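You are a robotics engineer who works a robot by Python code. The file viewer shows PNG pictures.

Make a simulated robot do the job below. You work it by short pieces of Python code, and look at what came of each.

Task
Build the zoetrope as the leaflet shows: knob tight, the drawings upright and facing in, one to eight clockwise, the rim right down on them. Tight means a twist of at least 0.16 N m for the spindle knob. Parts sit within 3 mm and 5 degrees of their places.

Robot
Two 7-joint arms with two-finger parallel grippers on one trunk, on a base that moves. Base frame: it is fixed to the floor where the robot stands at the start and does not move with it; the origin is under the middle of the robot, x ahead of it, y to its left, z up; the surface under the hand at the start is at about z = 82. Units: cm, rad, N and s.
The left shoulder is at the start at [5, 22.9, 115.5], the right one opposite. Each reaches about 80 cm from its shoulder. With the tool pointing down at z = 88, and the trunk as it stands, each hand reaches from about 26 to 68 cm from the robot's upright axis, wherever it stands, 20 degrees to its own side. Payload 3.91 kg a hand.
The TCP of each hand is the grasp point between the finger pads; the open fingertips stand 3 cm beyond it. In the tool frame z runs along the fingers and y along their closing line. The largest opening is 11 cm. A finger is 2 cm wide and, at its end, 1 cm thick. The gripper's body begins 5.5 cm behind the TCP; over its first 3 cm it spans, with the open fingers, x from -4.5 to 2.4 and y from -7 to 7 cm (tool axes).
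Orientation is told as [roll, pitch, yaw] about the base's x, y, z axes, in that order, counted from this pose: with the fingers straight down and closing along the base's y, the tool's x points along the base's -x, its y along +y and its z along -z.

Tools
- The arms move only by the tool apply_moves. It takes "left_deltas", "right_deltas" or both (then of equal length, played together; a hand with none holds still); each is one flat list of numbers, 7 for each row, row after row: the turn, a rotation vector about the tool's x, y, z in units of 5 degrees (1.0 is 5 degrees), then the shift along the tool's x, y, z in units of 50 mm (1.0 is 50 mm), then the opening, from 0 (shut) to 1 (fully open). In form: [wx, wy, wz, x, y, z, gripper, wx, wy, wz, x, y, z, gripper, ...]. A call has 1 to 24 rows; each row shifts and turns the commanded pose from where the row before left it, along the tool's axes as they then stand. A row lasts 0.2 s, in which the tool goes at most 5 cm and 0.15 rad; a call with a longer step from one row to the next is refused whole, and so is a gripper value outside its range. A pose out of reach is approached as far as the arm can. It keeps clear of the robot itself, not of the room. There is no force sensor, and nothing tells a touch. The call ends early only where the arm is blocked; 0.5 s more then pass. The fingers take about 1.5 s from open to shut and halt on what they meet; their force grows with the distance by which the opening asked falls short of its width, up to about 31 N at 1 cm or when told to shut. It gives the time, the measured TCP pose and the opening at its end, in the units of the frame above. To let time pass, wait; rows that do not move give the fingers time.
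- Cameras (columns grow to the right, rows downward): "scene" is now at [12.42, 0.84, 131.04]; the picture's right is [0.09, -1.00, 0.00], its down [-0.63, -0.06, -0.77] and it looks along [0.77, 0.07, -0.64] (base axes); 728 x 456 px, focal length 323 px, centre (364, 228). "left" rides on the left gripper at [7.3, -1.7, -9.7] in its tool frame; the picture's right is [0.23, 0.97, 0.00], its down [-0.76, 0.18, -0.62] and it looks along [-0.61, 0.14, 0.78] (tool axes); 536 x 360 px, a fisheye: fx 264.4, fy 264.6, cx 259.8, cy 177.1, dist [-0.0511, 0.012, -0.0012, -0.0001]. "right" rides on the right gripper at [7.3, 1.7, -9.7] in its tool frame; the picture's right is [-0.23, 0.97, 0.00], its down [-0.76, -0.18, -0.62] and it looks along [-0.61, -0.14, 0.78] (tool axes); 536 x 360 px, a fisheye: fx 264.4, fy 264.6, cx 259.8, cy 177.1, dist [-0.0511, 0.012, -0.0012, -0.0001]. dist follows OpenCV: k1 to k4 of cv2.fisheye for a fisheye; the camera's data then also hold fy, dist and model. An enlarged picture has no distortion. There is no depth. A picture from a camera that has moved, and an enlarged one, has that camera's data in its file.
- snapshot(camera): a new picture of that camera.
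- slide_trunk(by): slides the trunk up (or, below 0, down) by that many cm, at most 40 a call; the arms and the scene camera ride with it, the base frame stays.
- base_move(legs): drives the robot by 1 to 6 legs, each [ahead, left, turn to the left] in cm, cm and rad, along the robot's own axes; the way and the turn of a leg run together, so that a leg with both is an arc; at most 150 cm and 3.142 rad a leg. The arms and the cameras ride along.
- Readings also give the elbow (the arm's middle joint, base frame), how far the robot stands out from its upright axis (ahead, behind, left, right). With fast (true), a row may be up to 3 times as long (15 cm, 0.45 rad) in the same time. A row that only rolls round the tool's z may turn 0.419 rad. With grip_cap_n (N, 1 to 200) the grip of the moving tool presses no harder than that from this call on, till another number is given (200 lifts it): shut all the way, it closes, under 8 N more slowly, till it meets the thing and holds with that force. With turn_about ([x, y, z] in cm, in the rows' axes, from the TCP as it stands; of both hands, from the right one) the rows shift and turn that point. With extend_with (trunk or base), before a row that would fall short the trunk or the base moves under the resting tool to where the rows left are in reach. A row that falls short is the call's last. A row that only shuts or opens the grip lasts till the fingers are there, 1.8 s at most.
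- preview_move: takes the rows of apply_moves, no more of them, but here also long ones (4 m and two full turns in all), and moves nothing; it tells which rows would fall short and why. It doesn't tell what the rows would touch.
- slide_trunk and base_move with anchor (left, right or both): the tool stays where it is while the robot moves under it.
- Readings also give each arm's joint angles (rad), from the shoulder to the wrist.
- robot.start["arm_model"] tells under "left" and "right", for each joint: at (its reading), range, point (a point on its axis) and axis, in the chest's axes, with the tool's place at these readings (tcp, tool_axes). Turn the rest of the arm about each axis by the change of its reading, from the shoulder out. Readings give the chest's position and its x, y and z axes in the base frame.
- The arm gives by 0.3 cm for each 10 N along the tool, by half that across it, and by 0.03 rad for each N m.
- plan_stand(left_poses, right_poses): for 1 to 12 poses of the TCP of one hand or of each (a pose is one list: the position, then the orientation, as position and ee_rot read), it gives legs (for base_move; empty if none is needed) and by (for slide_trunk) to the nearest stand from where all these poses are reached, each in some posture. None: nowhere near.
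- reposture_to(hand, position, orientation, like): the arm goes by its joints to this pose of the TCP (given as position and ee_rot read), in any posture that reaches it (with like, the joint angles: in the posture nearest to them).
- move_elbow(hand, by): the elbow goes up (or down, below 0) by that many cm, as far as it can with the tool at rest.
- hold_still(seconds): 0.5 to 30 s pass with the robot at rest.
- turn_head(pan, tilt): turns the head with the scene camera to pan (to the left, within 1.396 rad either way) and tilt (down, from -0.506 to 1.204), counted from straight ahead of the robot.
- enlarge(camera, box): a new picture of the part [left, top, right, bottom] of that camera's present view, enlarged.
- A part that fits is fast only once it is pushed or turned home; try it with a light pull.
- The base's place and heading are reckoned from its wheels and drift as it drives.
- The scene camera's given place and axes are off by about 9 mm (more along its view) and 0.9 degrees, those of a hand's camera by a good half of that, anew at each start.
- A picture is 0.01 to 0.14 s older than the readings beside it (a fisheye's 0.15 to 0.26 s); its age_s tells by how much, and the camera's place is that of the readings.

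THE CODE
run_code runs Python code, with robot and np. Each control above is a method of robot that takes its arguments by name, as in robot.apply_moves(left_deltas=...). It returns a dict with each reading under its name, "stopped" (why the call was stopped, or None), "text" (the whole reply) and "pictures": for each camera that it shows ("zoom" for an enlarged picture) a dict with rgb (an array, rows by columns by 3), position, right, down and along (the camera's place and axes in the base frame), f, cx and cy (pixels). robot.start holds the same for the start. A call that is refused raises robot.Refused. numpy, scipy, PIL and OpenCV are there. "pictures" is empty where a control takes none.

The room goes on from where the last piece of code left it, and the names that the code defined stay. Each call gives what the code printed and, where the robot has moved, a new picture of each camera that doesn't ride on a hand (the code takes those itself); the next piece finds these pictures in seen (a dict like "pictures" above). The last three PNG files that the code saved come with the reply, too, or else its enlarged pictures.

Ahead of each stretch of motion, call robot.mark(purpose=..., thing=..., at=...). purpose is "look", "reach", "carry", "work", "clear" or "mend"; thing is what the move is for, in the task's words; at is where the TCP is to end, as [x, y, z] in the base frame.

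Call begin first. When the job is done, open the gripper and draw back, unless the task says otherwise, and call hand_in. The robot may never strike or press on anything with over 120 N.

Request:
begin()

```text
The code runs in /workdir/runs/start0.
t: 0.0
left_position: [47.34, 29.79, 105.82]
left_ee_rot: [-0.001, 0.001, 0.0]
left_grip_width: 10.99
left_joint angles: [1.354, 0.897, -0.97, 1.67, 1.47, -2.011, 0.709]
left_elbow: [25.03, 46.09, 112.14]
right_position: [40.16, -10.91, 118.64]
right_ee_rot: [0.0, -0.001, -0.002]
right_grip_width: 11.03
right_joint angles: [2.149, 0.552, -1.592, 1.7, -1.04, 1.778, -1.941]
right_elbow: [28.06, -37.25, 130.37]
trunk travel left (down, up): [-37.5, 12.8]
robot x, y, heading: [0.09, -0.13, -0.003]
stands out: [52.2, 29.5, 53.4, 43.4]
chest position: [0.07, -0.02, 115.56]
chest axes: [[1.0, 0.0, 0.0], [0.0, 1.0, 0.0], [0.0, 0.0, 1.0]]
head pan, tilt: [0.087, 0.688]
at 0 s; pictures: scene
```

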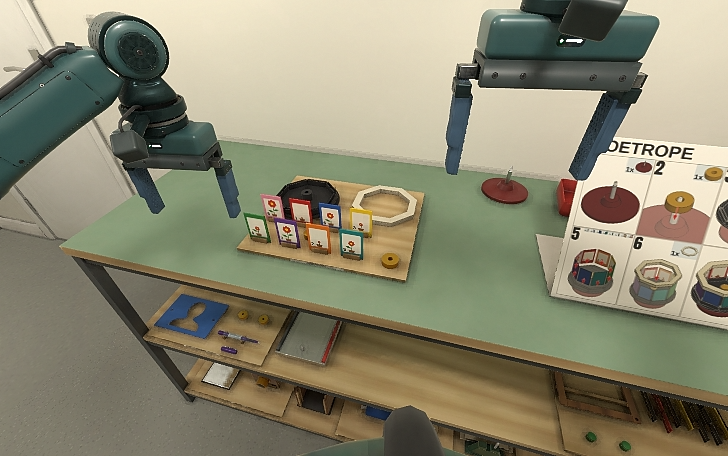

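```python
print(robot.start.keys())
print(robot.start["text"] if "text" in robot.start else "")
from PIL import Image
def save(p,name):
    Image.fromarray(np.asarray(p['rgb']).astype(np.uint8)).save(name)
r=robot.enlarge(camera="scene",box=[540,120,728,330]); save(r['pictures']['zoom'],'a.png')
r=robot.enlarge(camera="scene",box=[230,165,430,290]); save(r['pictures']['zoom'],'b.png')
for k in r['pictures']['zoom']:
    if k!='rgb': print(k,r['pictures']['zoom'][k])
print(r['pictures']['zoom']['rgb'].shape)
print(robot.start['arm_model'])
```

```text
dict_keys(['stopped', 'text', 't', 'left_position', 'left_ee_rot', 'left_grip_width', 'left_joint angles', 'left_elbow', 'right_position', 'right_ee_rot', 'right_grip_width', 'right_joint angles', 'right_elbow', 'trunk travel left (down, up)', 'robot x, y, heading', 'stands out', 'chest position', 'chest axes', 'head pan, tilt', 'pictures', 'arm_model'])
t: 0.0
left_position: [47.34, 29.79, 105.82]
left_ee_rot: [-0.001, 0.001, 0.0]
left_grip_width: 10.99
left_joint angles: [1.354, 0.897, -0.97, 1.67, 1.47, -2.011, 0.709]
left_elbow: [25.03, 46.09, 112.14]
right_position: [40.16, -10.91, 118.64]
right_ee_rot: [0.0, -0.001, -0.002]
right_grip_width: 11.03
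right_joint angles: [2.149, 0.552, -1.592, 1.7, -1.04, 1.778, -1.941]
right_elbow: [28.06, -37.25, 130.37]
trunk travel left (down, up): [-37.5, 12.8]
robot x, y, heading: [0.09, -0.13, -0.003]
stands out: [52.2, 29.5, 53.4, 43.4]
chest position: [0.07, -0.02, 115.56]
chest axes: [[1.0, 0.0, 0.0], [0.0, 1.0, 0.0], [0.0, 0.0, 1.0]]
head pan, tilt: [0.087, 0.688]
position [ 12.42   0.84 131.04]
right [ 0.0874 -0.9962  0.    ]
down [-0.6327 -0.0555 -0.7724]
along [ 0.7694  0.0675 -0.6351]
f 1175.8
cx 487.8
cy 229.8
age_s 0.017
(456, 728, 3)
{'left': {'at': [1.35507, 0.8978, -0.96988, 1.66941, 1.46922, -2.0101, 0.70878], 'range': [[-1.15192, 2.96706], [-0.40143, 2.56563], [-2.56563, 2.56563], [0.03491, 2.51327], [-2.86234, 2.86234], [-2.00713, 2.00713], [-3.00197, 3.00197]], 'point': [[5.0, 16.46, 0.0], [5.0, 22.9, 0.0], [10.66, 30.17, -1.24], [25.38, 46.11, -3.31], [33.34, 41.92, 0.59], [47.36, 29.91, 9.26], [47.36, 29.91, 3.76]], 'axis': [[0.0, -1.0, 0.0], [0.2141, 0.0, 0.9768], [-0.6088, -0.782, 0.1335], [0.2552, -0.3524, -0.9004], [-0.6875, 0.5886, -0.4253], [-0.6505, -0.7595, 0.0003], [0.0002, 0.0002, 1.0]], 'slides': [False, False, False, False, False, False, False], 'tcp': [47.36, 29.91, -9.74], 'tool_axes': [[-1.0, -0.0005, 0.0002], [-0.0005, 1.0, -0.0002], [-0.0002, -0.0002, -1.0]]}, 'right': {'at': [2.1485, 0.5524, -1.59244, 1.69978, -1.04004, 1.77814, -1.9415], 'range': [[-1.15192, 2.96706], [-0.40143, 2.56563], [-2.56563, 2.56563], [0.03491, 2.51327], [-2.86234, 2.86234], [-2.00713, 2.00713], [-3.00197, 3.00197]], 'point': [[5.0, -16.46, 0.0], [5.0, -22.9, 0.0], [11.63, -27.78, 4.32], [28.01, -37.46, 14.95], [32.96, -29.54, 17.92], [40.21, -10.94, 22.13], [40.22, -10.94, 16.63]], 'axis': [[0.0, -1.0, 0.0], [0.5461, 0.0, -0.8377], [0.7131, -0.5247, 0.4649], [-0.5365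, 0.0184, 0.8437], [0.3558, 0.9115, 0.2063], [-0.9315, 0.3637, -0.0003], [0.0005, 0.0003, -1.0]], 'slides': [False, False, False, False, False, False, False], 'tcp': [40.22, -10.93, 3.13], 'tool_axes': [[-1.0, 0.0015, -0.0005], [0.0015, 1.0, 0.0003], [0.0005, 0.0003, -1.0]]}}
at 0 s; pictures: a.png, b.png
```

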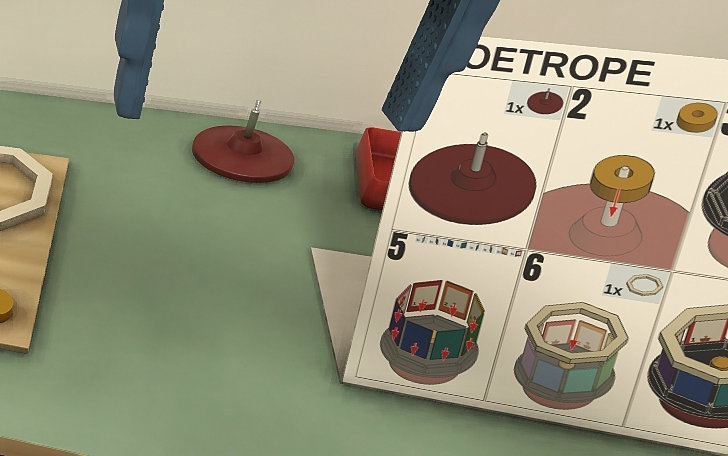

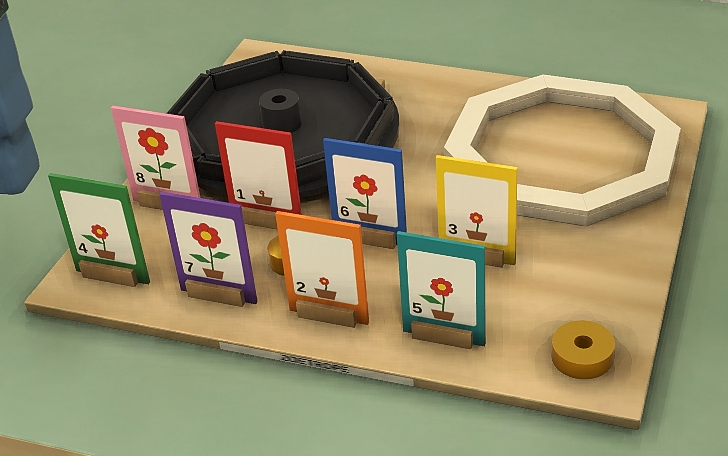

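```python
robot.mark(purpose="look",thing="leaflet",at=[40.16,-10.91,118.64])
S0=robot.start['pictures']['scene']
r=robot.turn_head(pan=-0.6,tilt=0.65)
print(r['text'])
```

```text
t: 1.5
left_position: [47.34, 29.78, 105.83]
left_ee_rot: [-0.001, 0.001, 0.0]
left_grip_width: 10.99
left_joint angles: [1.354, 0.897, -0.97, 1.669, 1.47, -2.011, 0.709]
left_elbow: [25.03, 46.09, 112.14]
right_position: [40.16, -10.91, 118.64]
right_ee_rot: [0.0, -0.001, -0.002]
right_grip_width: 11.03
right_joint angles: [2.149, 0.552, -1.592, 1.7, -1.04, 1.778, -1.941]
right_elbow: [28.06, -37.25, 130.37]
trunk travel left (down, up): [-37.5, 12.8]
robot x, y, heading: [0.09, -0.13, -0.003]
stands out: [52.2, 29.5, 53.4, 43.4]
chest position: [0.07, -0.02, 115.56]
chest axes: [[1.0, 0.0, 0.0], [0.0, 1.0, 0.0], [0.0, 0.0, 1.0]]
head pan, tilt: [-0.6, 0.651]
at 1 s; pictures: scene
```

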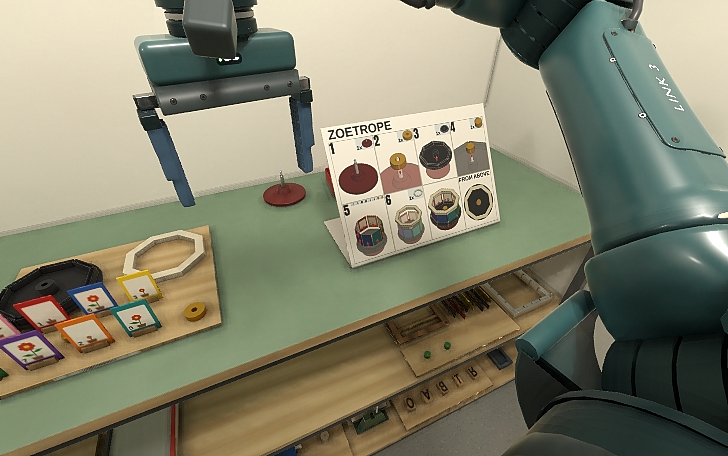

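```python
S1=seen['scene']
def zoom(cam,box,name):
    r=robot.enlarge(camera=cam,box=box); p=r['pictures']['zoom']; save(p,name); return p
zoom("scene",[315,100,510,272],'a.png')
zoom("scene",[325,125,425,200],'b.png')
zoom("scene",[405,110,505,185],'c.png')
```

```text
at 1 s; pictures: a.png, b.png, c.png
```

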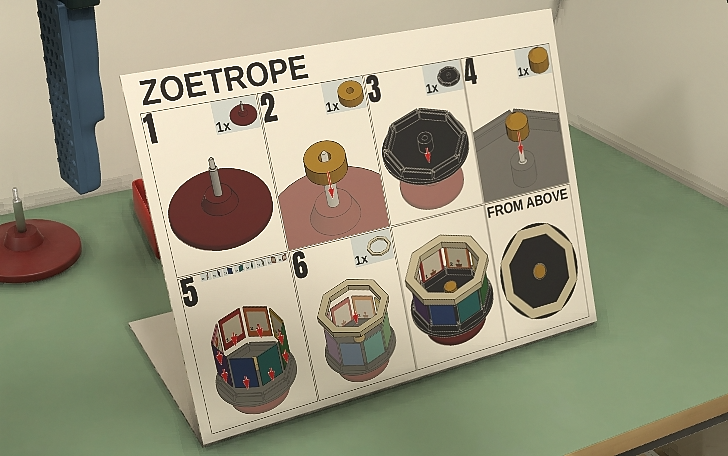

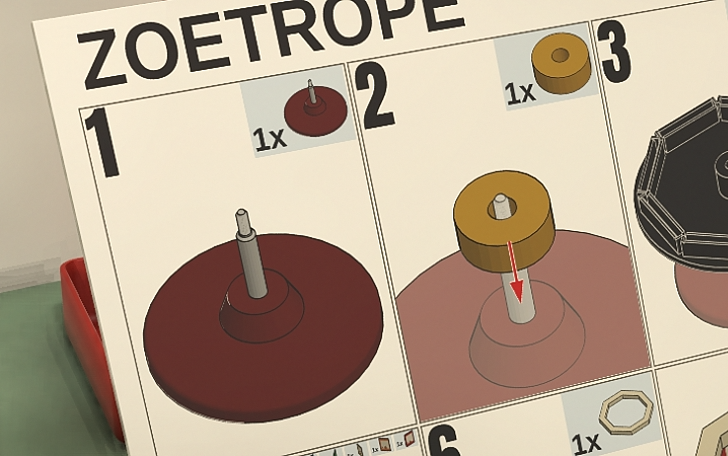

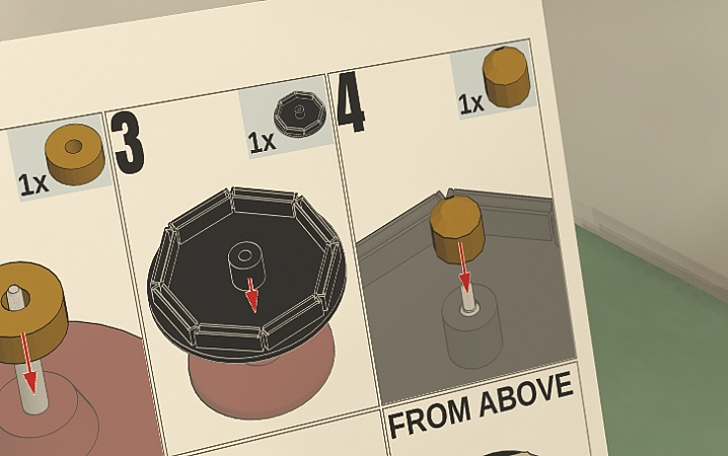

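```python
zoom("scene",[335,190,435,265],'a.png')
zoom("scene",[415,168,515,243],'b.png')
zoom("scene",[340,192,390,214],'c.png')
```

```text
at 1 s; pictures: a.png, b.png, c.png
```

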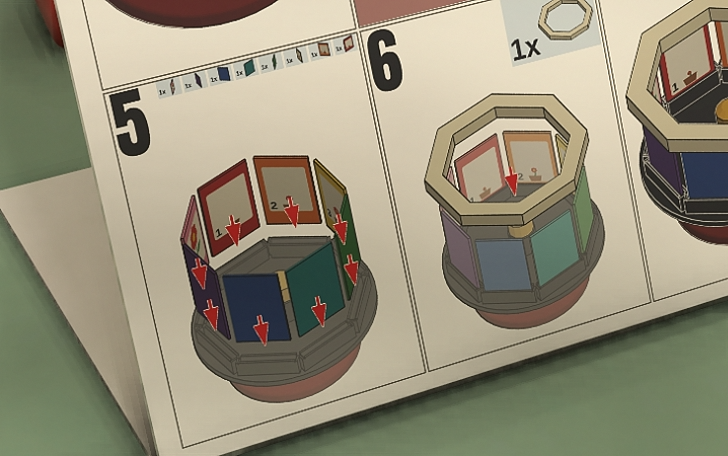

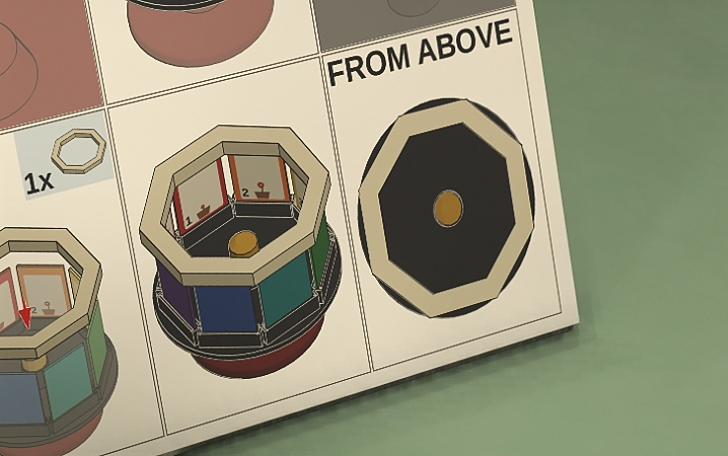

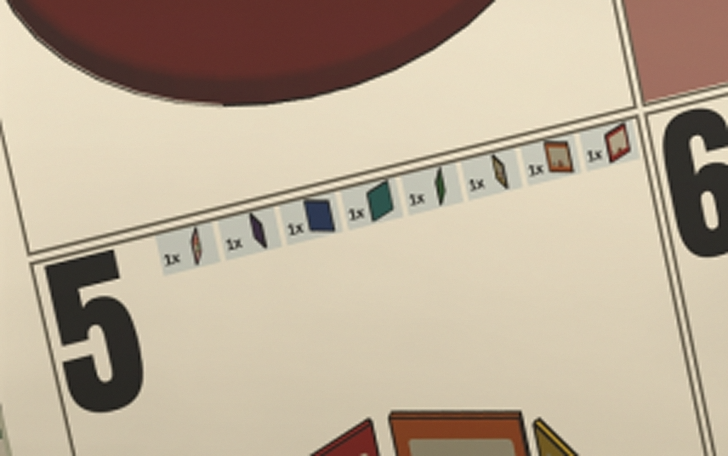

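```python
L0=robot.snapshot(camera="left")['pictures']['left']
R0=robot.snapshot(camera="right")['pictures']['right']
save(L0,'a.png'); save(R0,'b.png')
for p in (L0,R0,S1):
    print({k:v for k,v in p.items() if k!='rgb'})
```

```text
{'position': array([ 39.96,  28.15, 115.38]), 'right': array([-2.286e-01,  9.735e-01,  5.000e-04]), 'down': array([0.7615, 0.1785, 0.6231]), 'along': array([ 0.6066,  0.1428, -0.7821]), 'f': 264.4, 'cx': 259.8, 'cy': 177.1, 'fy': 264.6, 'dist': array([-0.0511,  0.012 , -0.0012, -0.0001]), 'model': 'fisheye', 'age_s': 0.164}
{'position': array([ 32.9 ,  -9.27, 128.34]), 'right': array([2.298e-01, 9.733e-01, 6.000e-04]), 'down': array([ 0.759 , -0.1796,  0.6258]), 'along': array([ 0.6092, -0.1434, -0.78  ]), 'f': 264.4, 'cx': 259.8, 'cy': 177.1, 'fy': 264.6, 'dist': array([-0.0511,  0.012 , -0.0012, -0.0001]), 'model': 'fisheye', 'age_s': 0.221}
{'position': array([ 10.93,  -5.48, 131.4 ]), 'right': array([-0.5655, -0.8247,  0.    ]), 'down': array([-0.4994,  0.3425, -0.7958]), 'along': array([ 0.6563, -0.45  , -0.6056]), 'f': 323.0, 'cx': 364.0, 'cy': 228.0, 'age_s': 0.048}
at 1 s; pictures: a.png, b.png
```

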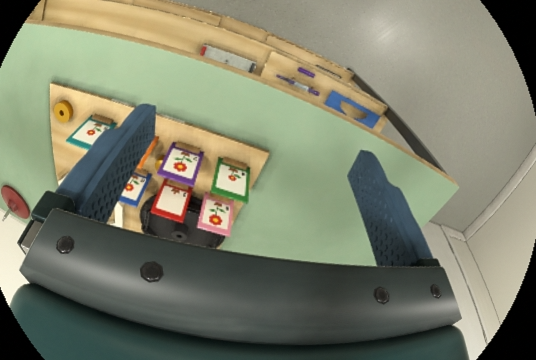

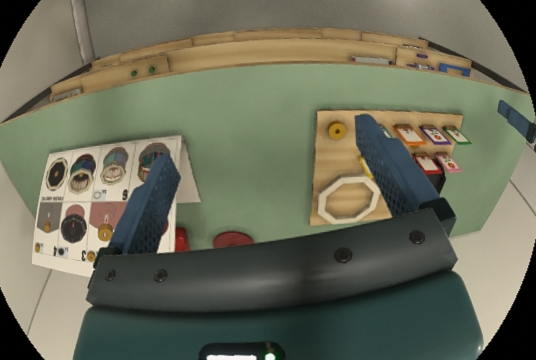

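```python
import cv2, pickle
from scipy.spatial.transform import Rotation as Rot
from scipy.optimize import least_squares
np.set_printoptions(precision=3,suppress=True,linewidth=150)
def ray(p,u,v):
    if p.get('model')=='fisheye':
        K=np.array([[p['f'],0,p['cx']],[0,p['fy'],p['cy']],[0,0,1.]])
        xy=cv2.fisheye.undistortPoints(np.array([[[u,v]]],float),K,np.array(p['dist'],float))[0,0]
    else:
        xy=((u-p['cx'])/p['f'],(v-p['cy'])/p.get('fy',p['f']))
    d=np.array(p['right'])*xy[0]+np.array(p['down'])*xy[1]+np.array(p['along'])
    return np.array(p['position'],float),d/np.linalg.norm(d)
def onz(p,u,v,z):
    o,d=ray(p,u,v); return o+d*(z-o[2])/d[2]
def proj(p,X):
    X=np.atleast_2d(np.array(X,float))-np.array(p['position'])
    c=np.stack([X@p['right'],X@p['down'],X@p['along']],1)
    if p.get('model')=='fisheye':
        r=np.hypot(c[:,0],c[:,1]); th=np.arctan2(r,c[:,2]); k=p['dist']
        td=th*(1+k[0]*th**2+k[1]*th**4+k[2]*th**6+k[3]*th**8)
        s=td/np.maximum(r,1e-9)
        return np.stack([p['cx']+p['f']*c[:,0]*s,p['cy']+p['fy']*c[:,1]*s],1)
    return np.stack([p['cx']+p['f']*c[:,0]/c[:,2],p['cy']+p.get('fy',p['f'])*c[:,1]/c[:,2]],1)
def tri(obs):
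    A=np.zeros((3,3));b=np.zeros(3);R=[]
    for p,u,v in obs:
        o,d=ray(p,u,v);M=np.eye(3)-np.outer(d,d);A+=M;b+=M@o;R.append((M,o))
    X=np.linalg.solve(A,b)
    return X,[float(np.linalg.norm(M@(X-o))) for M,o in R]
Z={}
def zoom(cam,box,key,name=None):
    r=robot.enlarge(camera=cam,box=[int(b) for b in box]); p=r['pictures']['zoom']; Z[key]=p
    if name: save(p,name)
    return p
p=zoom("left",[130,130,270,250],'L0tray','a.png');print({k:v for k,v in p.items() if k!='rgb'},p['rgb'].shape)
p=zoom("right",[300,100,470,230],'R0tray','b.png');print({k:v for k,v in p.items() if k!='rgb'},p['rgb'].shape)
p=zoom("scene",[240,155,340,218],'S1base','c.png');print({k:v for k,v in p.items() if k!='rgb'},p['rgb'].shape)
```

```text
{'position': array([ 39.96,  28.15, 115.38]), 'right': array([-0.229,  0.974,  0.001]), 'down': array([0.761, 0.178, 0.623]), 'along': array([ 0.607,  0.143, -0.782]), 'f': 891.7, 'cx': 500.5, 'cy': 216.3, 'age_s': 0.164} (536, 536, 3)
{'position': array([ 32.9 ,  -9.27, 128.34]), 'right': array([0.23 , 0.973, 0.001]), 'down': array([ 0.759, -0.18 ,  0.626]), 'along': array([ 0.609, -0.143, -0.78 ]), 'f': 551.6, 'cx': -84.9, 'cy': 305.6, 'age_s': 0.221} (536, 536, 3)
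{'position': array([ 10.93,  -5.48, 131.4 ]), 'right': array([-0.566, -0.825,  0.   ]), 'down': array([-0.499,  0.343, -0.796]), 'along': array([ 0.656, -0.45 , -0.606]), 'f': 2338.1, 'cx': 899.6, 'cy': 528.4, 'age_s': 0.048} (456, 728, 3)
at 1 s; pictures: a.png, b.png, c.png
```

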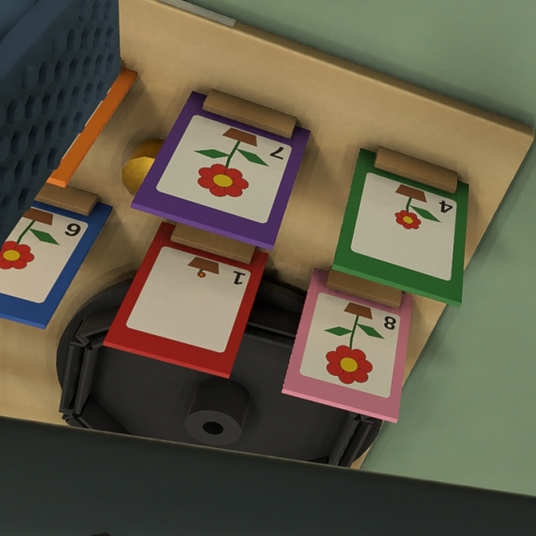

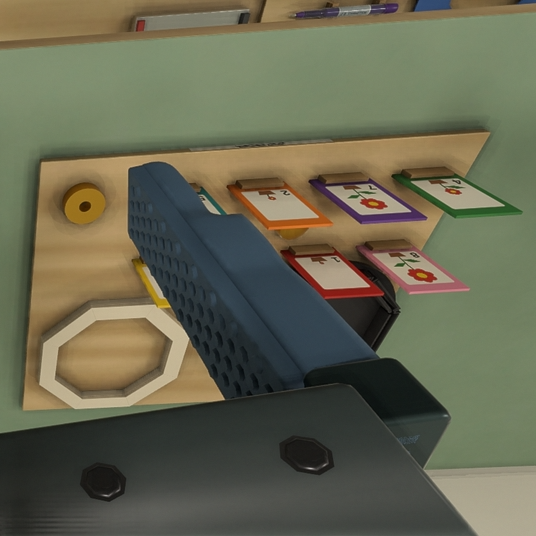

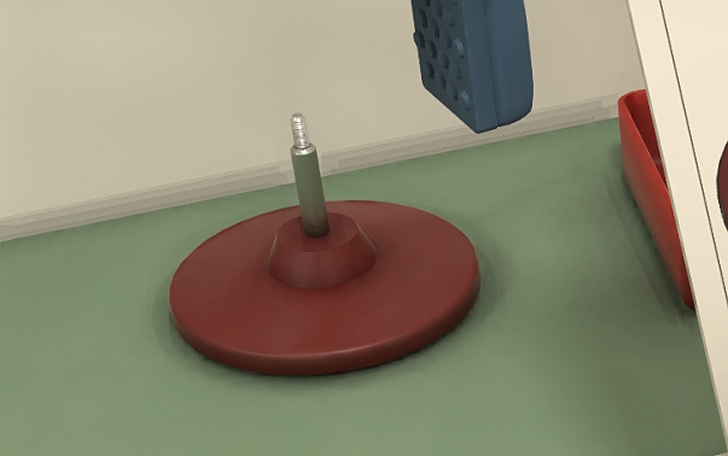

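```python
ZS0=dict(position=S0['position'],right=S0['right'],down=S0['down'],along=S0['along'],f=1175.8,cx=487.8,cy=229.8)
Lz,Rz=Z['L0tray'],Z['R0tray']
pts={
'tray near-left corner':[(ZS0,25,303),(Lz,533,130),(Rz,490,131)],
'tray near-right':[(ZS0,639,422),(Rz,41,160)],
'tray far-right':[(ZS0,708,101),(Rz,23,409)],
'green top-left':[(ZS0,49,175),(Lz,462,304),(Rz,522,212)],
'green top-right':[(ZS0,125,186),(Lz,331,269),(Rz,455,217)],
'purple top-left':[(ZS0,160,193),(Lz,274,248),(Rz,427,219)],
'purple top-right':[(ZS0,242,205),(Lz,131,206),(Rz,360,223)],
'pink TL':[(ZS0,111,107),(Lz,396,421),(Rz,470,290)],
'pink TR':[(ZS0,185,116),(Lz,282,392),(Rz,409,293)],
'red TL':[(ZS0,215,123),(Lz,229,376),(Rz,384,295)],
'red TR':[(ZS0,292,132),(Lz,104,345),(Rz,324,297)],
'spacer top':[(ZS0,583,342),(Rz,85,206)],
'hub top':[(ZS0,278,99),(Lz,213,428)],
'green BL':[(ZS0,73,272),(Lz,469,182)],
'green BR':[(ZS0,148,284),(Lz,360,150),(Rz,392,176)],
}
for k,o in pts.items(): print(k,*tri(o))
b=Z['S1base']
for z in (82,83): print(onz(b,324,287,z),onz(b,169,308,z),onz(b,480,268,z))
print(tri([(b,298,115),(S0,511.5,166.5)]))
```

```text
tray near-left corner [61.273 33.949 82.439] [0.9037493219633961, 0.8790172436120323, 0.26896991526642405]
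tray near-right [54.629 -3.405 83.682] [0.1119259899337591, 0.11192598993376356]
tray far-right [85.686 -8.604 84.136] [0.31250308297070367, 0.3125030829707165]
green top-left [64.831 31.961 89.804] [0.7798435318361813, 0.479897373449389, 0.3597734422689453]
green top-right [63.858 26.795 90.088] [0.5771404211714666, 0.3556958067349004, 0.2952376807259667]
purple top-left [63.398 24.602 90.102] [0.5792228270239648, 0.40963126708730774, 0.3447332296888254]
purple top-right [62.454 19.498 90.264] [0.513816369878316, 0.40799571074307245, 0.3030559531463641]
pink TL [72.195 30.621 90.008] [0.6729685733129622, 0.31660949621501366, 0.4051122773181622]
pink TR [71.325 25.541 90.093] [0.6411424245228121, 0.30440735430617627, 0.3897714155810895]
red TL [70.785 23.361 90.167] [0.5240703459264112, 0.2591349725712512, 0.3957307377288666]
red TR [69.86  18.32  90.296] [0.52746245672551, 0.26082688578437596, 0.348894641576306]
spacer top [59.195 -0.231 84.895] [0.17179370911563113, 0.1717937091156352]
hub top [81.491 21.939 84.903] [0.0950853862231267, 0.09508538622309883]
green BL [65.218 32.15  81.475] [0.5990291340597869, 0.59902913405978]
green BR [63.77  26.884 82.545] [0.6323517784559075, 0.5713865051886367, 0.352361782260172]
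[ 90.874 -32.126  82.   ] [ 92.87 -26.39  82.  ] [ 88.656 -37.983  82.   ]
[ 89.256 -31.586  83.   ] [ 91.211 -25.967  83.   ] [ 87.083 -37.325  83.   ]
(array([109.392, -38.475,  80.057]), [0.07365874662392922, 0.07365874662392113])
at 1 s; pictures: none, as the robot has not moved
```

```python
for uv in [(61,246),(200,276),(400,320),(600,364),(720,390)]:
    print('S0 edge',onz(S0,*uv,82))
for uv in [(0,432),(300,331),(590,235)]:
    print('S1 edge',onz(S1,*uv,82))
for uv in [(217,139),(400,163),(560,178)]:
    print('S0 back',onz(S0,*uv,82))
p=zoom("right",[190,195,280,265],'R0base','a.png')
p=zoom("scene",[0,210,240,400],'S1tray','b.png')
print(onz(S0,505,190,83))
```

```text
S0 edge [59.58  73.077 82.   ]
S0 edge [53.685 37.793 82.   ]
S0 edge [46.769 -2.563 82.   ]
S0 edge [ 41.367 -34.076  82.   ]
S0 edge [ 38.722 -49.918  82.   ]
S1 edge [54.533 25.532 82.   ]
S1 edge [ 45.943 -15.676  82.   ]
S1 edge [ 30.743 -86.349  82.   ]
S0 back [117.4    63.108  82.   ]
S0 back [105.095  -2.469  82.   ]
S0 back [ 99.971 -49.425  82.   ]
[ 90.275 -31.012  83.   ]
at 1 s; pictures: a.png, b.png
```

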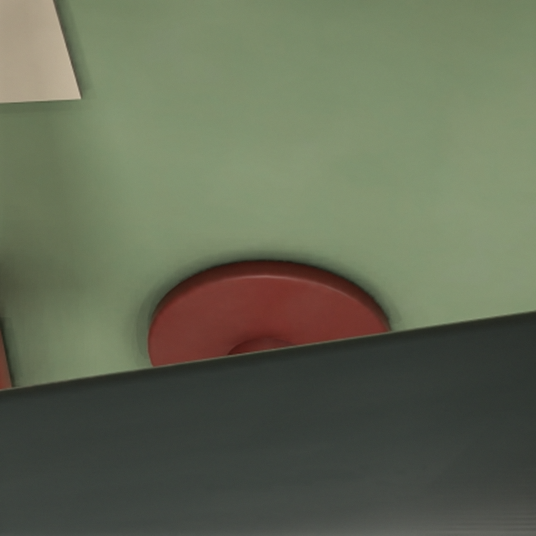

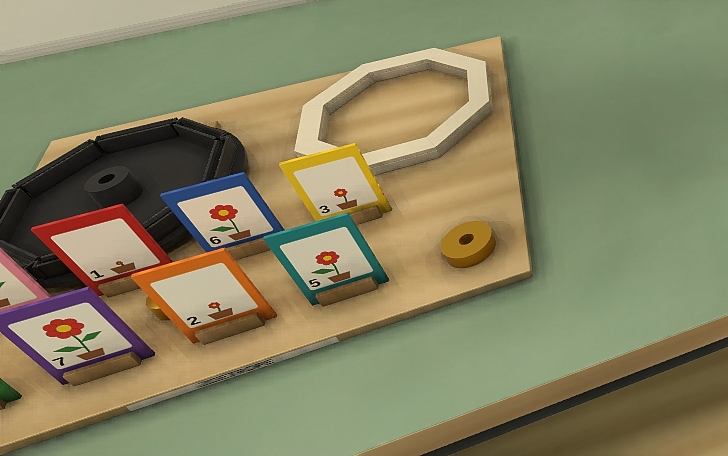

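```python
robot.mark(purpose="look",thing="room between chassis and table",at=[40.16,-10.91,118.64])
r=robot.turn_head(pan=-0.5,tilt=1.2)
S2=r['pictures']['scene']; print({k:v for k,v in S2.items() if k!='rgb'})
```

```text
Traceback (most recent call last):
  File "code9", line 3, in <module>
    S2=r['pictures']['scene']; print({k:v for k,v in S2.items() if k!='rgb'})
       ~~~~~~~~~~~~~^^^^^^^^^
KeyError: 'scene'
at 3 s; pictures: scene
```

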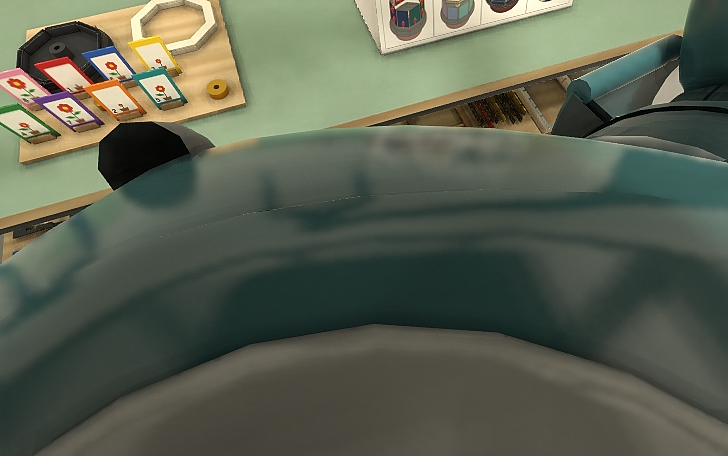

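```python
S2=seen['scene']
for poses in ([[90,-31,87,0,0,0]],[[90,-31,87,0,-0.7,-0.3]],[[81.5,22,85,0,0,0]],[[100,-31,87,0,0,0]]):
    try:
        r=robot.plan_stand(right_poses=poses); print(poses,r['text'] if isinstance(r,dict) else r)
    except Exception as e: print('ERR',e)
print(r)
for uv in [(381,54),(600,4),(355,0)]: print(onz(S2,*uv,82))
for uv in [(351,268),(500,222),(323,222)]: print(onz(S1,*uv,82))
for uv in [(551,296),(536,235)]: print(onz(S0,*uv,82))
print(tri([(S1,320,128),(S0,598,136)]))
print(tri([(S1,351,268),(S0,551,296),(R0,183,135)]))
print(tri([(S1,323,222),(S0,536,235),(R0,202,203)]))
print(tri([(S1,500,222),(R0,48,151)]))
print(tri([(S1,483,103),(R0,32,263)]))
```

```text
[[90, -31, 87, 0, 0, 0]] legs: None
by: None
[[90, -31, 87, 0, -0.7, -0.3]] legs: [[15.0, 7.5, 0.0], [0.0, 0.0, 0.524]]
by: -10.0
[[81.5, 22, 85, 0, 0, 0]] legs: [[15.0, 15.0, 0.0], [0.0, 0.0, 1.047]]
by: 0.0
[[100, -31, 87, 0, 0, 0]] legs: None
by: None
{'stopped': None, 'text': 'legs: None\nby: None', 'legs': None, 'by': None, 'pictures': {}}
[ 53.046 -31.024  82.   ]
[ 43.635 -77.244  82.   ]
[ 68.73  -33.815  82.   ]
[ 54.231 -31.746  82.   ]
[ 46.672 -72.672  82.   ]
[ 72.583 -34.885  82.   ]
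[ 54.642 -31.185  82.   ]
[ 72.774 -34.082  82.   ]
(array([ 66.577, -33.288, 108.867]), [0.019135218607615335, 0.019135218607614298])
(array([ 54.823, -31.476,  81.498]), [0.5475430491812802, 0.19406958335503757, 0.5008027388163203])
(array([ 76.877, -36.325,  78.576]), [0.5665755102630964, 0.15960729262804238, 0.71164649713831])
(array([ 46.704, -72.704,  81.919]), [0.04635587025333195, 0.04635587025335895])
(array([ 64.25 , -79.199, 106.772]), [0.11909239323938028, 0.11909239323939137])
at 3 s; pictures: scene
```

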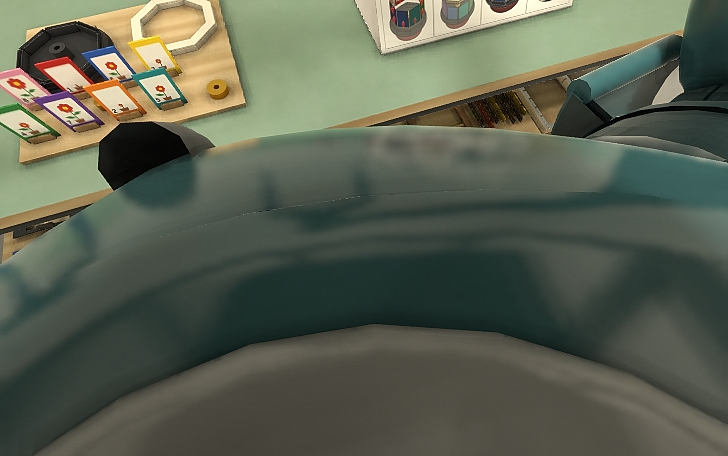

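```python
R0m=np.diag([-1.,1,-1])
def Rof(e): return Rot.from_euler('xyz',e).as_matrix()@R0m
def eof(R): return Rot.from_matrix(R@R0m.T).as_euler('xyz')
AM=robot.start['arm_model']
def fk(h,q):
    m=AM[h];R=np.eye(3);t=np.zeros(3);P=[];A=[]
    for i in range(7):
        p=np.array(m['point'][i]);a=np.array(m['axis'][i]);a=a/np.linalg.norm(a)
        P.append(R@p+t);A.append(R@a)
        Ri=Rot.from_rotvec(a*(q[i]-m['at'][i])).as_matrix()
        t=t+R@(p-Ri@p);R=R@Ri
    return R@np.array(m['tcp'])+t,R@np.array(m['tool_axes']).T,np.array(P),np.array(A)
def ik(h,pos,R,stand,q0,w=0.02):
    x,y,hd,zc=stand;Rs=Rot.from_euler('z',hd).as_matrix()
    pc=Rs.T@(np.array(pos)-[x,y,zc]);Rc=Rs.T@R
    rg=np.array(AM[h]['range'])
    def f(q):
        p,Rr,_,_=fk(h,q);return np.r_[p-pc,20*Rot.from_matrix(Rr@Rc.T).as_rotvec(),w*(q-q0)]
    s=least_squares(f,np.clip(q0,rg[:,0]+.03,rg[:,1]-.03),bounds=(rg[:,0]+.02,rg[:,1]-.02))
    P=fk(h,s.x)[2]@Rs.T+[x,y,zc]
    return s.x,np.linalg.norm(f(s.x)[:6]),P
th=np.radians(-10.2);n=np.array([np.cos(th),np.sin(th),0]);tt=np.array([-np.sin(th),np.cos(th),0])
def T2B(d,t,z): return (d+46.3)*n+t*tt+[0,0,z]
def B2T(p): return np.array([np.dot(p,n)-46.3,np.dot(p,tt),p[2]])
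W=T2B(14,-6,90);print(W)
for poses in ([[90,-31,87,0,-0.5,-0.3],[81.5,22,86,0,0,0.3],[*W,0,0,0]],[[90,-31,87,0,-0.7,-0.3],[81.5,22,86,0,0,0.3],[*W,0,0,0]],[[90,-31,87,0,-0.35,-0.3]],[[90,-31,87,0,-0.2,-0.3]],[[90,-31,87,0,-0.1,-0.3]]):
    r=robot.plan_stand(right_poses=[[float(v) for v in p] for p in poses]); print(r['text'])
    if r['legs']: print('   table coords',B2T(np.array([*r['legs'][0][:2],0])))
r=robot.preview_move(right_deltas=[0,0,0,-1,0,1,1]);print(r['text'],r.keys())
```

```text
[ 58.284 -16.583  90.   ]
legs: [[15.0, 7.5, 0.0], [0.0, 0.0, 1.047]]
by: -10.0
   table coords [-32.865  10.038   0.   ]
legs: [[15.0, 7.5, 0.0], [0.0, 0.0, 1.047]]
by: -10.0
   table coords [-32.865  10.038   0.   ]
legs: [[15.0, 7.5, 0.0], [0.0, 0.0, 0.524]]
by: -10.0
   table coords [-32.865  10.038   0.   ]
legs: [[7.5, -15.0, 0.0], [0.0, 0.0, 1.047]]
by: -10.0
   table coords [-36.262 -13.435   0.   ]
legs: [[7.5, -30.0, 0.0], [0.0, 0.0, 1.571]]
by: -10.0
   table coords [-33.606 -28.198   0.   ]
every row is in reach dict_keys(['stopped', 'text', 'every row is in reach', 'pictures'])
at 3 s; pictures: scene
```

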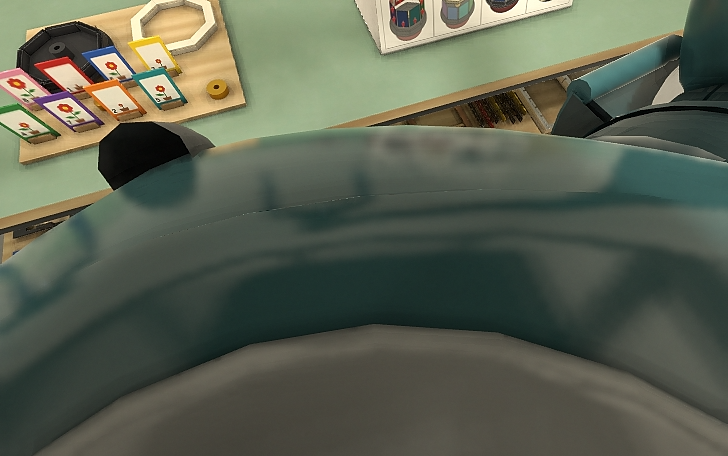

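```python
for poses in ([[90,-31,87,0,-0.75,-0.55],[81.5,22,86,0,0,0.0],[*W,0,0,0]],[[90,-31,87,0,-0.6,-0.55]],[[90,-31,87,0,-0.9,-0.55]],[[88,20,87,0,0,0]],[[84,20,87,0,0,0]],[[92,20,87,0,0,0]]):
    r=robot.plan_stand(left_poses=[[float(v) for v in p] for p in poses]); print(r['text'].replace('\n',' '),end='')
    if r['legs']: print('   table coords',B2T(np.array([*r['legs'][0][:2],0])))
    else: print()
for dd in (76,80,83):
    r=robot.plan_stand(left_poses=[[float(v) for v in [*T2B(dd-46.3-3,20,88),0,0,th]]],right_poses=[[float(v) for v in [*T2B(dd-46.3-3,-10,88),0,0,th]]]); print(dd,r['text'].replace('\n',' '),end='')
    if r['legs']: print('   table coords',B2T(np.array([*r['legs'][0][:2],0])))
    else: print()
q0=np.array(AM['left']['at'])
for (d0,t0,hd,zc) in [(-33.5,-5,-35,115.5),(-33.5,-5,-40,115.5),(-33.5,-8,-40,115.5),(-33.5,-8,-40,110),(-33.5,-8,-45,115.5)]:
    s=T2B(d0,t0,0);st=(s[0],s[1],th+np.radians(hd),zc);print(st)
    for nm,pos,e in [('base',[90,-31,87],[0,-0.7,-0.5]),('base',[90,-31,87],[0,-0.8,-0.5]),('Wtilt',T2B(14,-6,87),[0,-0.7,-0.5]),('drum',[81.5,22,87],[0,0,0]),('spacer',[59,0,86],[0,0,0]),('W',T2B(14,-6,100),[0,0,0]),('green',[64.3,29.4,100],[0,0,1.4])]:
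        q,err,P=ik('left',pos,Rof(e),st,q0);print('  ',nm,round(err,2),q,'elbow',B2T(P[3]))
```

```text
legs: [[15.0, 7.5, 0.0], [0.0, 0.0, -1.571]] by: -10.0   table coords [-32.865  10.038   0.   ]
legs: [[7.5, -30.0, 0.0], [0.0, 0.0, -1.047]] by: -10.0   table coords [-33.606 -28.198   0.   ]
legs: [[7.5, -22.5, 0.0], [0.0, 0.0, -1.047]] by: -10.0   table coords [-34.934 -20.816   0.   ]
legs: [[15.0, 7.5, 0.0], [0.0, 0.0, -1.047]] by: -10.0   table coords [-32.865  10.038   0.   ]
legs: [[15.0, 7.5, 0.0], [0.0, 0.0, -1.047]] by: 0.0   table coords [-32.865  10.038   0.   ]
legs: [[15.0, 7.5, 0.0], [0.0, 0.0, -1.047]] by: -10.0   table coords [-32.865  10.038   0.   ]
76 legs: [[15.0, 7.5, 0.0], [0.0, 0.0, -0.262]] by: -10.0   table coords [-32.865  10.038   0.   ]
80 legs: None by: None
83 legs: None by: None
(np.float64(11.712280080408377), np.float64(-7.187662715936876), np.float64(-0.7888888219014369), 115.5)
   base 0.0 [ 1.191  0.552 -1.194  0.732  0.857 -0.825  0.597] elbow [ 13.188   8.168 106.021]
   base 0.0 [ 1.138  0.595 -1.176  0.835  0.71  -0.761  0.73 ] elbow [ 12.942   9.781 104.99 ]
   Wtilt 0.0 [ 0.716  1.13  -1.237  2.37   0.306 -1.465  1.551] elbow [  7.79   27.276 104.654]
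   drum 0.0 [ 1.039  1.638 -1.44   1.138  1.778 -1.225  0.255] elbow [  1.588  36.308 115.771]
   spacer 0.0 [ 0.998  1.648 -1.428  2.249  1.324 -1.213  1.439] elbow [  1.391  36.443 115.956]
   W 0.0 [ 1.171  1.03  -0.969  2.06   1.507 -1.887  1.747] elbow [ 11.957  22.536 109.783]
   green 0.0 [ 1.613  2.3   -1.468  1.811  1.575 -1.708  1.699] elbow [-17.955  41.903 114.889]
(np.float64(11.712280080408377), np.float64(-7.187662715936876), np.float64(-0.8761552845011534), 115.5)
   base 0.0 [ 1.119  0.727 -1.139  0.902  0.82  -0.864  0.674] elbow [ 14.492   9.74  105.601]
   base 0.0 [ 1.063  0.759 -1.118  0.985  0.679 -0.798  0.796] elbow [ 14.135  11.067 104.727]
   Wtilt 0.0 [ 0.708  1.26  -1.281  2.429  0.29  -1.44   1.659] elbow [  9.611  26.479 107.276]
   drum 0.0 [ 1.181  1.763 -1.648  1.163  1.836 -1.183  0.22 ] elbow [  1.996  35.328 116.862]
   spacer 0.0 [ 1.071  1.794 -1.561  2.295  1.322 -1.144  1.432] elbow [  1.477  35.588 117.866]
   W 0.0 [ 1.163  1.195 -0.976  2.135  1.559 -1.828  1.77 ] elbow [ 12.618  23.049 111.408]
   green 0.0 [ 1.707  2.423 -1.463  1.799  1.514 -1.786  1.64 ] elbow [-17.615  40.153 112.717]
(np.float64(11.181025859449628), np.float64(-10.1402495398446), np.float64(-0.8761552845011534), 115.5)
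   base 0.0 [ 1.075  0.812 -1.107  0.984  0.834 -0.863  0.661] elbow [ 14.287   9.539 105.505]
   base 0.0 [ 1.017  0.841 -1.085  1.06   0.697 -0.791  0.78 ] elbow [ 13.843  10.781 104.723]
   Wtilt 0.0 [ 0.727  1.39  -1.357  2.473  0.262 -1.345  1.7  ] elbow [  8.487  26.009 110.171]
   drum 0.0 [ 1.194  1.754 -1.689  1.053  1.889 -1.187  0.108] elbow [  2.167  32.227 116.642]
   spacer 0.0 [ 1.123  1.888 -1.638  2.285  1.338 -1.11   1.322] elbow [ -1.038  33.914 118.743]
   W 0.0 [ 1.172  1.322 -1.001  2.184  1.597 -1.774  1.713] elbow [ 10.956  23.272 112.892]
   green 0.0 [ 1.727  2.416 -1.456  1.695  1.479 -1.802  1.537] elbow [-17.354  37.136 112.318]
(np.float64(11.181025859449628), np.float64(-10.1402495398446), np.float64(-0.8761552845011534), 110)
   base 0.0 [ 1.149  0.856 -1.084  1.069  0.861 -0.983  0.642] elbow [ 14.781  10.432 101.987]
   base 0.0 [ 1.093  0.89  -1.067  1.149  0.747 -0.907  0.744] elbow [ 14.365  11.728 101.255]
   Wtilt 1.98 [ 2.095  1.324 -2.546  2.493  0.571 -1.272  1.785] elbow [ 10.575  23.795 112.897]
   drum 0.0 [ 1.308  1.815 -1.566  1.102  1.743 -1.377  0.147] elbow [  0.594  33.186 111.445]
   spacer 0.0 [ 1.253  1.969 -1.538  2.34   1.476 -1.299  1.263] elbow [ -3.471  35.012 113.239]
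   W 0.0 [ 1.298  1.278 -0.936  2.143  1.711 -1.926  1.742] elbow [ 11.814  22.009 108.318]
   green 0.0 [ 1.742  2.358 -1.283  1.658  1.477 -1.987  1.539] elbow [-15.627  37.245 107.044]
(np.float64(11.181025859449628), np.float64(-10.1402495398446), np.float64(-0.9634217471008699), 115.5)
   base 0.0 [ 0.995  0.97  -1.069  1.102  0.841 -0.864  0.724] elbow [ 15.233  10.42  105.987]
   base 0.0 [ 0.935  0.995 -1.047  1.169  0.701 -0.79   0.849] elbow [ 14.795  11.536 105.42 ]
   Wtilt 0.82 [ 1.54   1.487 -2.261  2.493  0.23  -1.281  1.862] elbow [ 10.87   23.52  114.091]
   drum 0.0 [ 1.438  1.884 -1.88   1.054  1.834 -1.217  0.081] elbow [  2.025  31.402 115.914]
   spacer 0.0 [ 1.206  2.039 -1.761  2.314  1.328 -1.082  1.283] elbow [ -1.766  33.026 119.511]
   W 0.0 [ 1.208  1.502 -1.064  2.249  1.643 -1.699  1.709] elbow [ 10.826  23.623 115.026]
   green 0.0 [ 1.815  2.52  -1.41   1.665  1.393 -1.887  1.464] elbow [-16.424  35.116 110.   ]
at 3 s; pictures: scene
```

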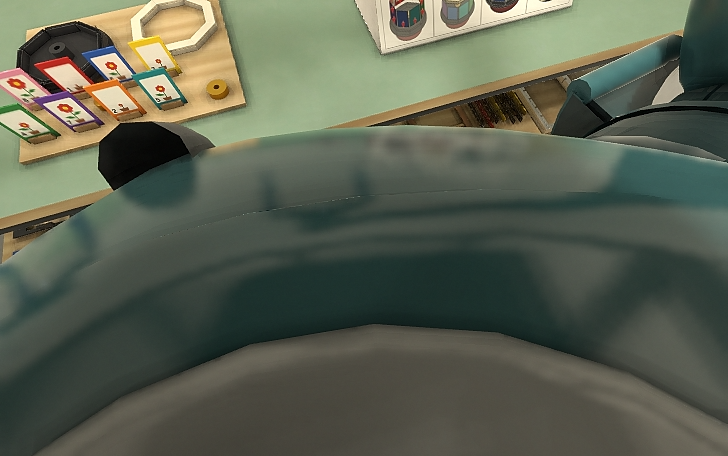

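```python
tgt=T2B(-33.7,-4,0);hd=th+np.radians(-35)
D=tgt[:2]-np.array([0.09,-0.13]);a=hd+0.003
c,s=np.cos(-a/2+0.003),np.sin(-a/2+0.003)
v=np.array([[c,-s],[s,c]])@D/np.sinc(a/2/np.pi)
print(tgt,v,a)
robot.mark(purpose="reach",thing="base with spindle",at=[66.5,-18.5,105.8])
r=robot.base_move(legs=[[float(v[0]),float(v[1]),float(a)]]);print(r['text'])
r=robot.turn_head(pan=0.62,tilt=0.68);print(r['text'])
ST=r
```

```text
[11.693 -6.168  0.   ] [13.375 -1.125] -0.7858888219014369
t: 5.3
left_position: [66.18, -18.05, 105.81]
left_ee_rot: [-0.001, 0.0, -0.783]
left_grip_width: 10.99
left_joint angles: [1.356, 0.897, -0.97, 1.669, 1.47, -2.011, 0.709]
left_elbow: [62.25, 8.73, 112.27]
right_position: [32.32, -42.05, 118.55]
right_ee_rot: [-0.002, -0.001, -0.786]
right_grip_width: 11.03
right_joint angles: [2.149, 0.553, -1.592, 1.7, -1.04, 1.778, -1.941]
right_elbow: [4.87, -51.95, 130.51]
trunk travel left (down, up): [-37.5, 12.8]
robot x, y, heading: [11.25, -5.81, -0.783]
stands out: [52.2, 29.5, 53.4, 43.4]
chest position: [11.4, -5.95, 115.52]
chest axes: [[0.7087, -0.7055, 0.0003], [0.7055, 0.7087, 0.0], [-0.0002, 0.0002, 1.0]]
head pan, tilt: [-0.499, 1.199]
t: 7.1
left_position: [66.22, -18.09, 105.79]
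left_ee_rot: [0.0, 0.0, -0.782]
left_grip_width: 10.99
left_joint angles: [1.354, 0.897, -0.97, 1.669, 1.47, -2.011, 0.709]
left_elbow: [62.25, 8.73, 112.27]
right_position: [32.35, -42.08, 118.54]
right_ee_rot: [-0.002, -0.001, -0.786]
right_grip_width: 11.03
right_joint angles: [2.149, 0.552, -1.592, 1.7, -1.04, 1.778, -1.941]
right_elbow: [4.87, -51.95, 130.51]
trunk travel left (down, up): [-37.5, 12.8]
robot x, y, heading: [11.27, -5.82, -0.783]
stands out: [52.2, 29.5, 53.4, 43.4]
chest position: [11.44, -5.98, 115.52]
chest axes: [[0.7085, -0.7057, 0.0], [0.7057, 0.7085, 0.0], [0.0, 0.0, 1.0]]
head pan, tilt: [0.618, 0.682]
at 7 s; pictures: scene
```

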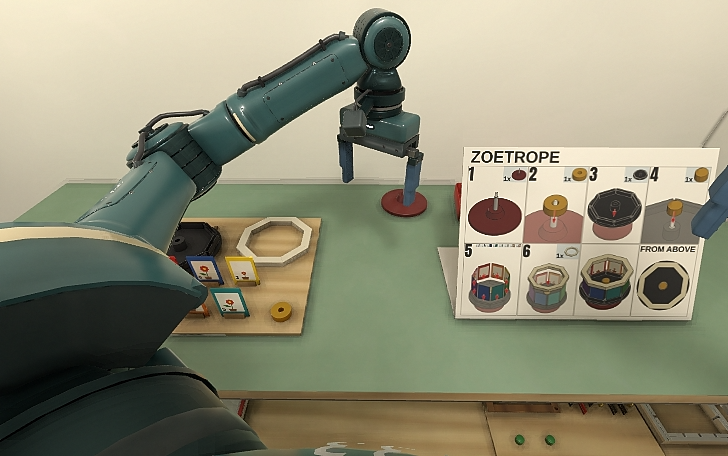

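```python
S3=seen['scene']
L1=robot.snapshot(camera="left")['pictures']['left'];save(L1,'a.png')
zoom("scene",[570,240,700,322],'lf','b.png')
zoom("scene",[455,240,585,322],'lf2','c.png')
print({k:v for k,v in L1.items() if k!='rgb'})
```

```text
{'position': array([ 59.79, -14.31, 115.43]), 'right': array([ 0.525,  0.851, -0.   ]), 'down': array([ 0.665, -0.41 ,  0.624]), 'along': array([ 0.531, -0.328, -0.782]), 'f': 264.4, 'cx': 259.8, 'cy': 177.1, 'fy': 264.6, 'dist': array([-0.051,  0.012, -0.001, -0.   ]), 'model': 'fisheye', 'age_s': 0.166}
at 7 s; pictures: a.png, b.png, c.png
```

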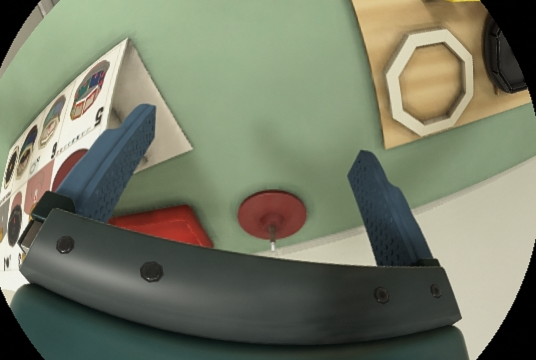

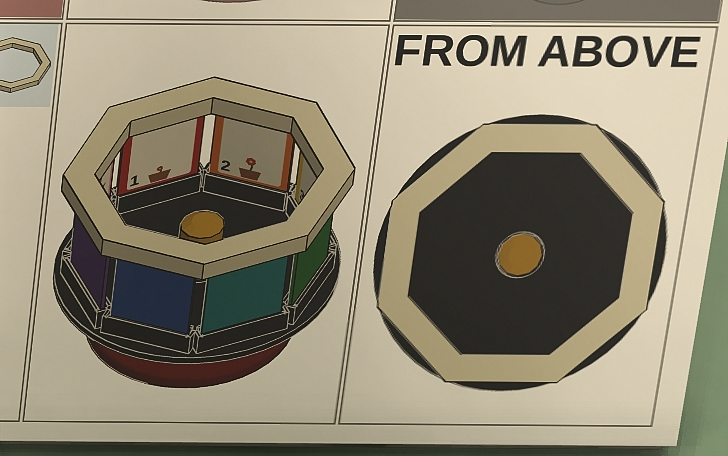

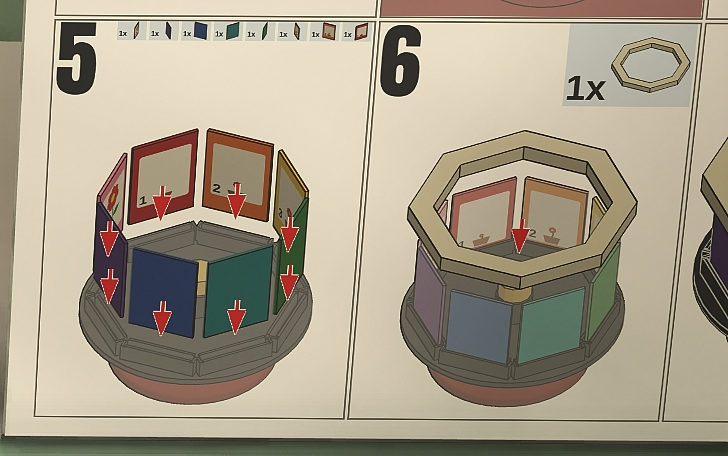

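```python
p=zoom("left",[227,172,317,262],'L1base','a.png');print(p['f'],p['cx'],p['cy'])
p=zoom("scene",[345,160,466,236],'S3base','b.png');print(p['f'],p['cx'],p['cy'])
p=zoom("left",[370,10,500,140],'L1rim','c.png');print(p['f'],p['cx'],p['cy'])
```

```text
1487.5 193.4 28.9
1938.2 115.0 408.0
269.0 -41.0 576.6
at 7 s; pictures: a.png, b.png, c.png
```

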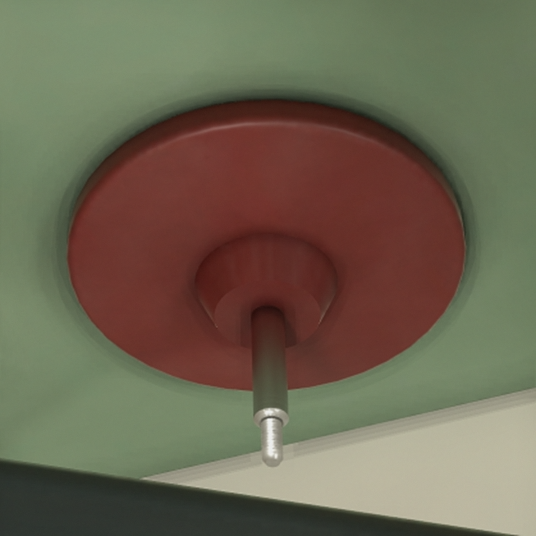

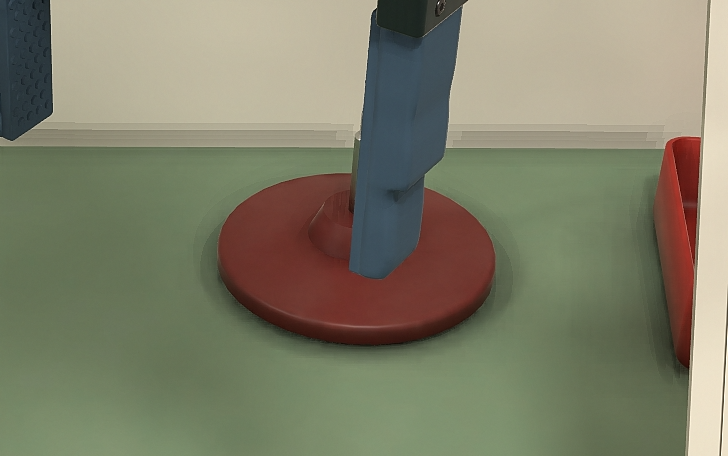

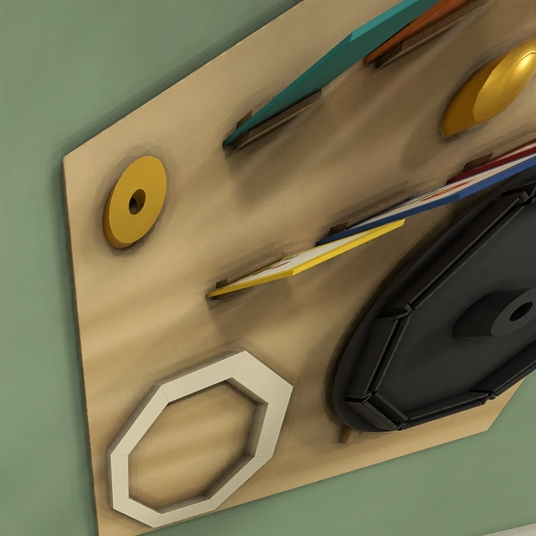

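```python
b=Z['L1base'];s=Z['S3base']
for z in (82,82.9):
    print(z,[onz(b,*uv,z) for uv in [(267,99),(68,255),(467,250),(268,390)]])
    print(z,[onz(s,*uv,z) for uv in [(356,346),(218,255),(496,258),(356,174)]])
def height_on_axis(p,u,v,xy):
    o,d=ray(p,u,v);t=np.dot(np.array(xy)-o[:2],d[:2])/np.dot(d[:2],d[:2]);return o+t*d
c=(onz(b,267,99,82)+onz(b,268,390,82.9))/2;print('c',c)
for uv in [(268,318),(271,415),(272,463)]: print(height_on_axis(b,*uv,c[:2]))
p=zoom("left",[90,85,200,195],'f1','a.png');print(p['f'],p['cx'],p['cy'])
p=zoom("left",[325,135,425,235],'f2','b.png');print(p['f'],p['cx'],p['cy'])
Pl=np.array(ST['left_position']);Rl=Rof(ST['left_ee_rot'])
print('cam in tool',Rl.T@(L1['position']-Pl),[Rl.T@L1[k] for k in ('right','down','along')])
for key,sg in (('f1',-1),('f2',1)):
    print(key,proj(Z[key],[Pl+Rl@np.array([x,sg*y,3]) for x in (1,-1) for y in (5.5,6.5)]))
```

```text
82 [array([ 85.924, -27.85 ,  82.   ]), array([ 88.393, -36.776,  82.   ]), array([ 95.024, -25.561,  82.   ]), array([ 97.905, -34.696,  82.   ])]
82 [array([ 85.064, -30.195,  82.   ]), array([ 92.571, -25.876,  82.   ]), array([ 90.305, -38.009,  82.   ]), array([ 98.08 , -33.683,  82.   ])]
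82.9 [array([ 85.22 , -27.485,  82.9  ]), array([ 87.623, -36.171,  82.9  ]), array([ 94.075, -25.258,  82.9  ]), array([ 96.879, -34.147,  82.9  ])]
82.9 [array([ 83.927, -29.818,  82.9  ]), array([ 91.296, -25.577,  82.9  ]), array([ 89.071, -37.488,  82.9  ]), array([ 96.704, -33.242,  82.9  ])]
c [ 91.402 -30.999  82.45 ]
[ 91.361 -31.075  85.052]
[ 91.335 -31.123  88.678]
[ 91.317 -31.156  90.312]
912.9 746.6 433.3
1062.1 -268.4 228.1
cam in tool [ 7.226 -1.849 -9.64 ] [array([0.227, 0.974, 0.   ]), array([-0.761,  0.178, -0.624]), array([-0.607,  0.142,  0.782])]
f1 [[401.617 169.768]
 [329.495 154.404]
 [401.877 288.834]
 [335.92  275.969]]
f2 [[146.504  95.384]
 [212.211 109.381]
 [ 84.484 207.076]
 [145.768 219.029]]
at 7 s; pictures: a.png, b.png
```

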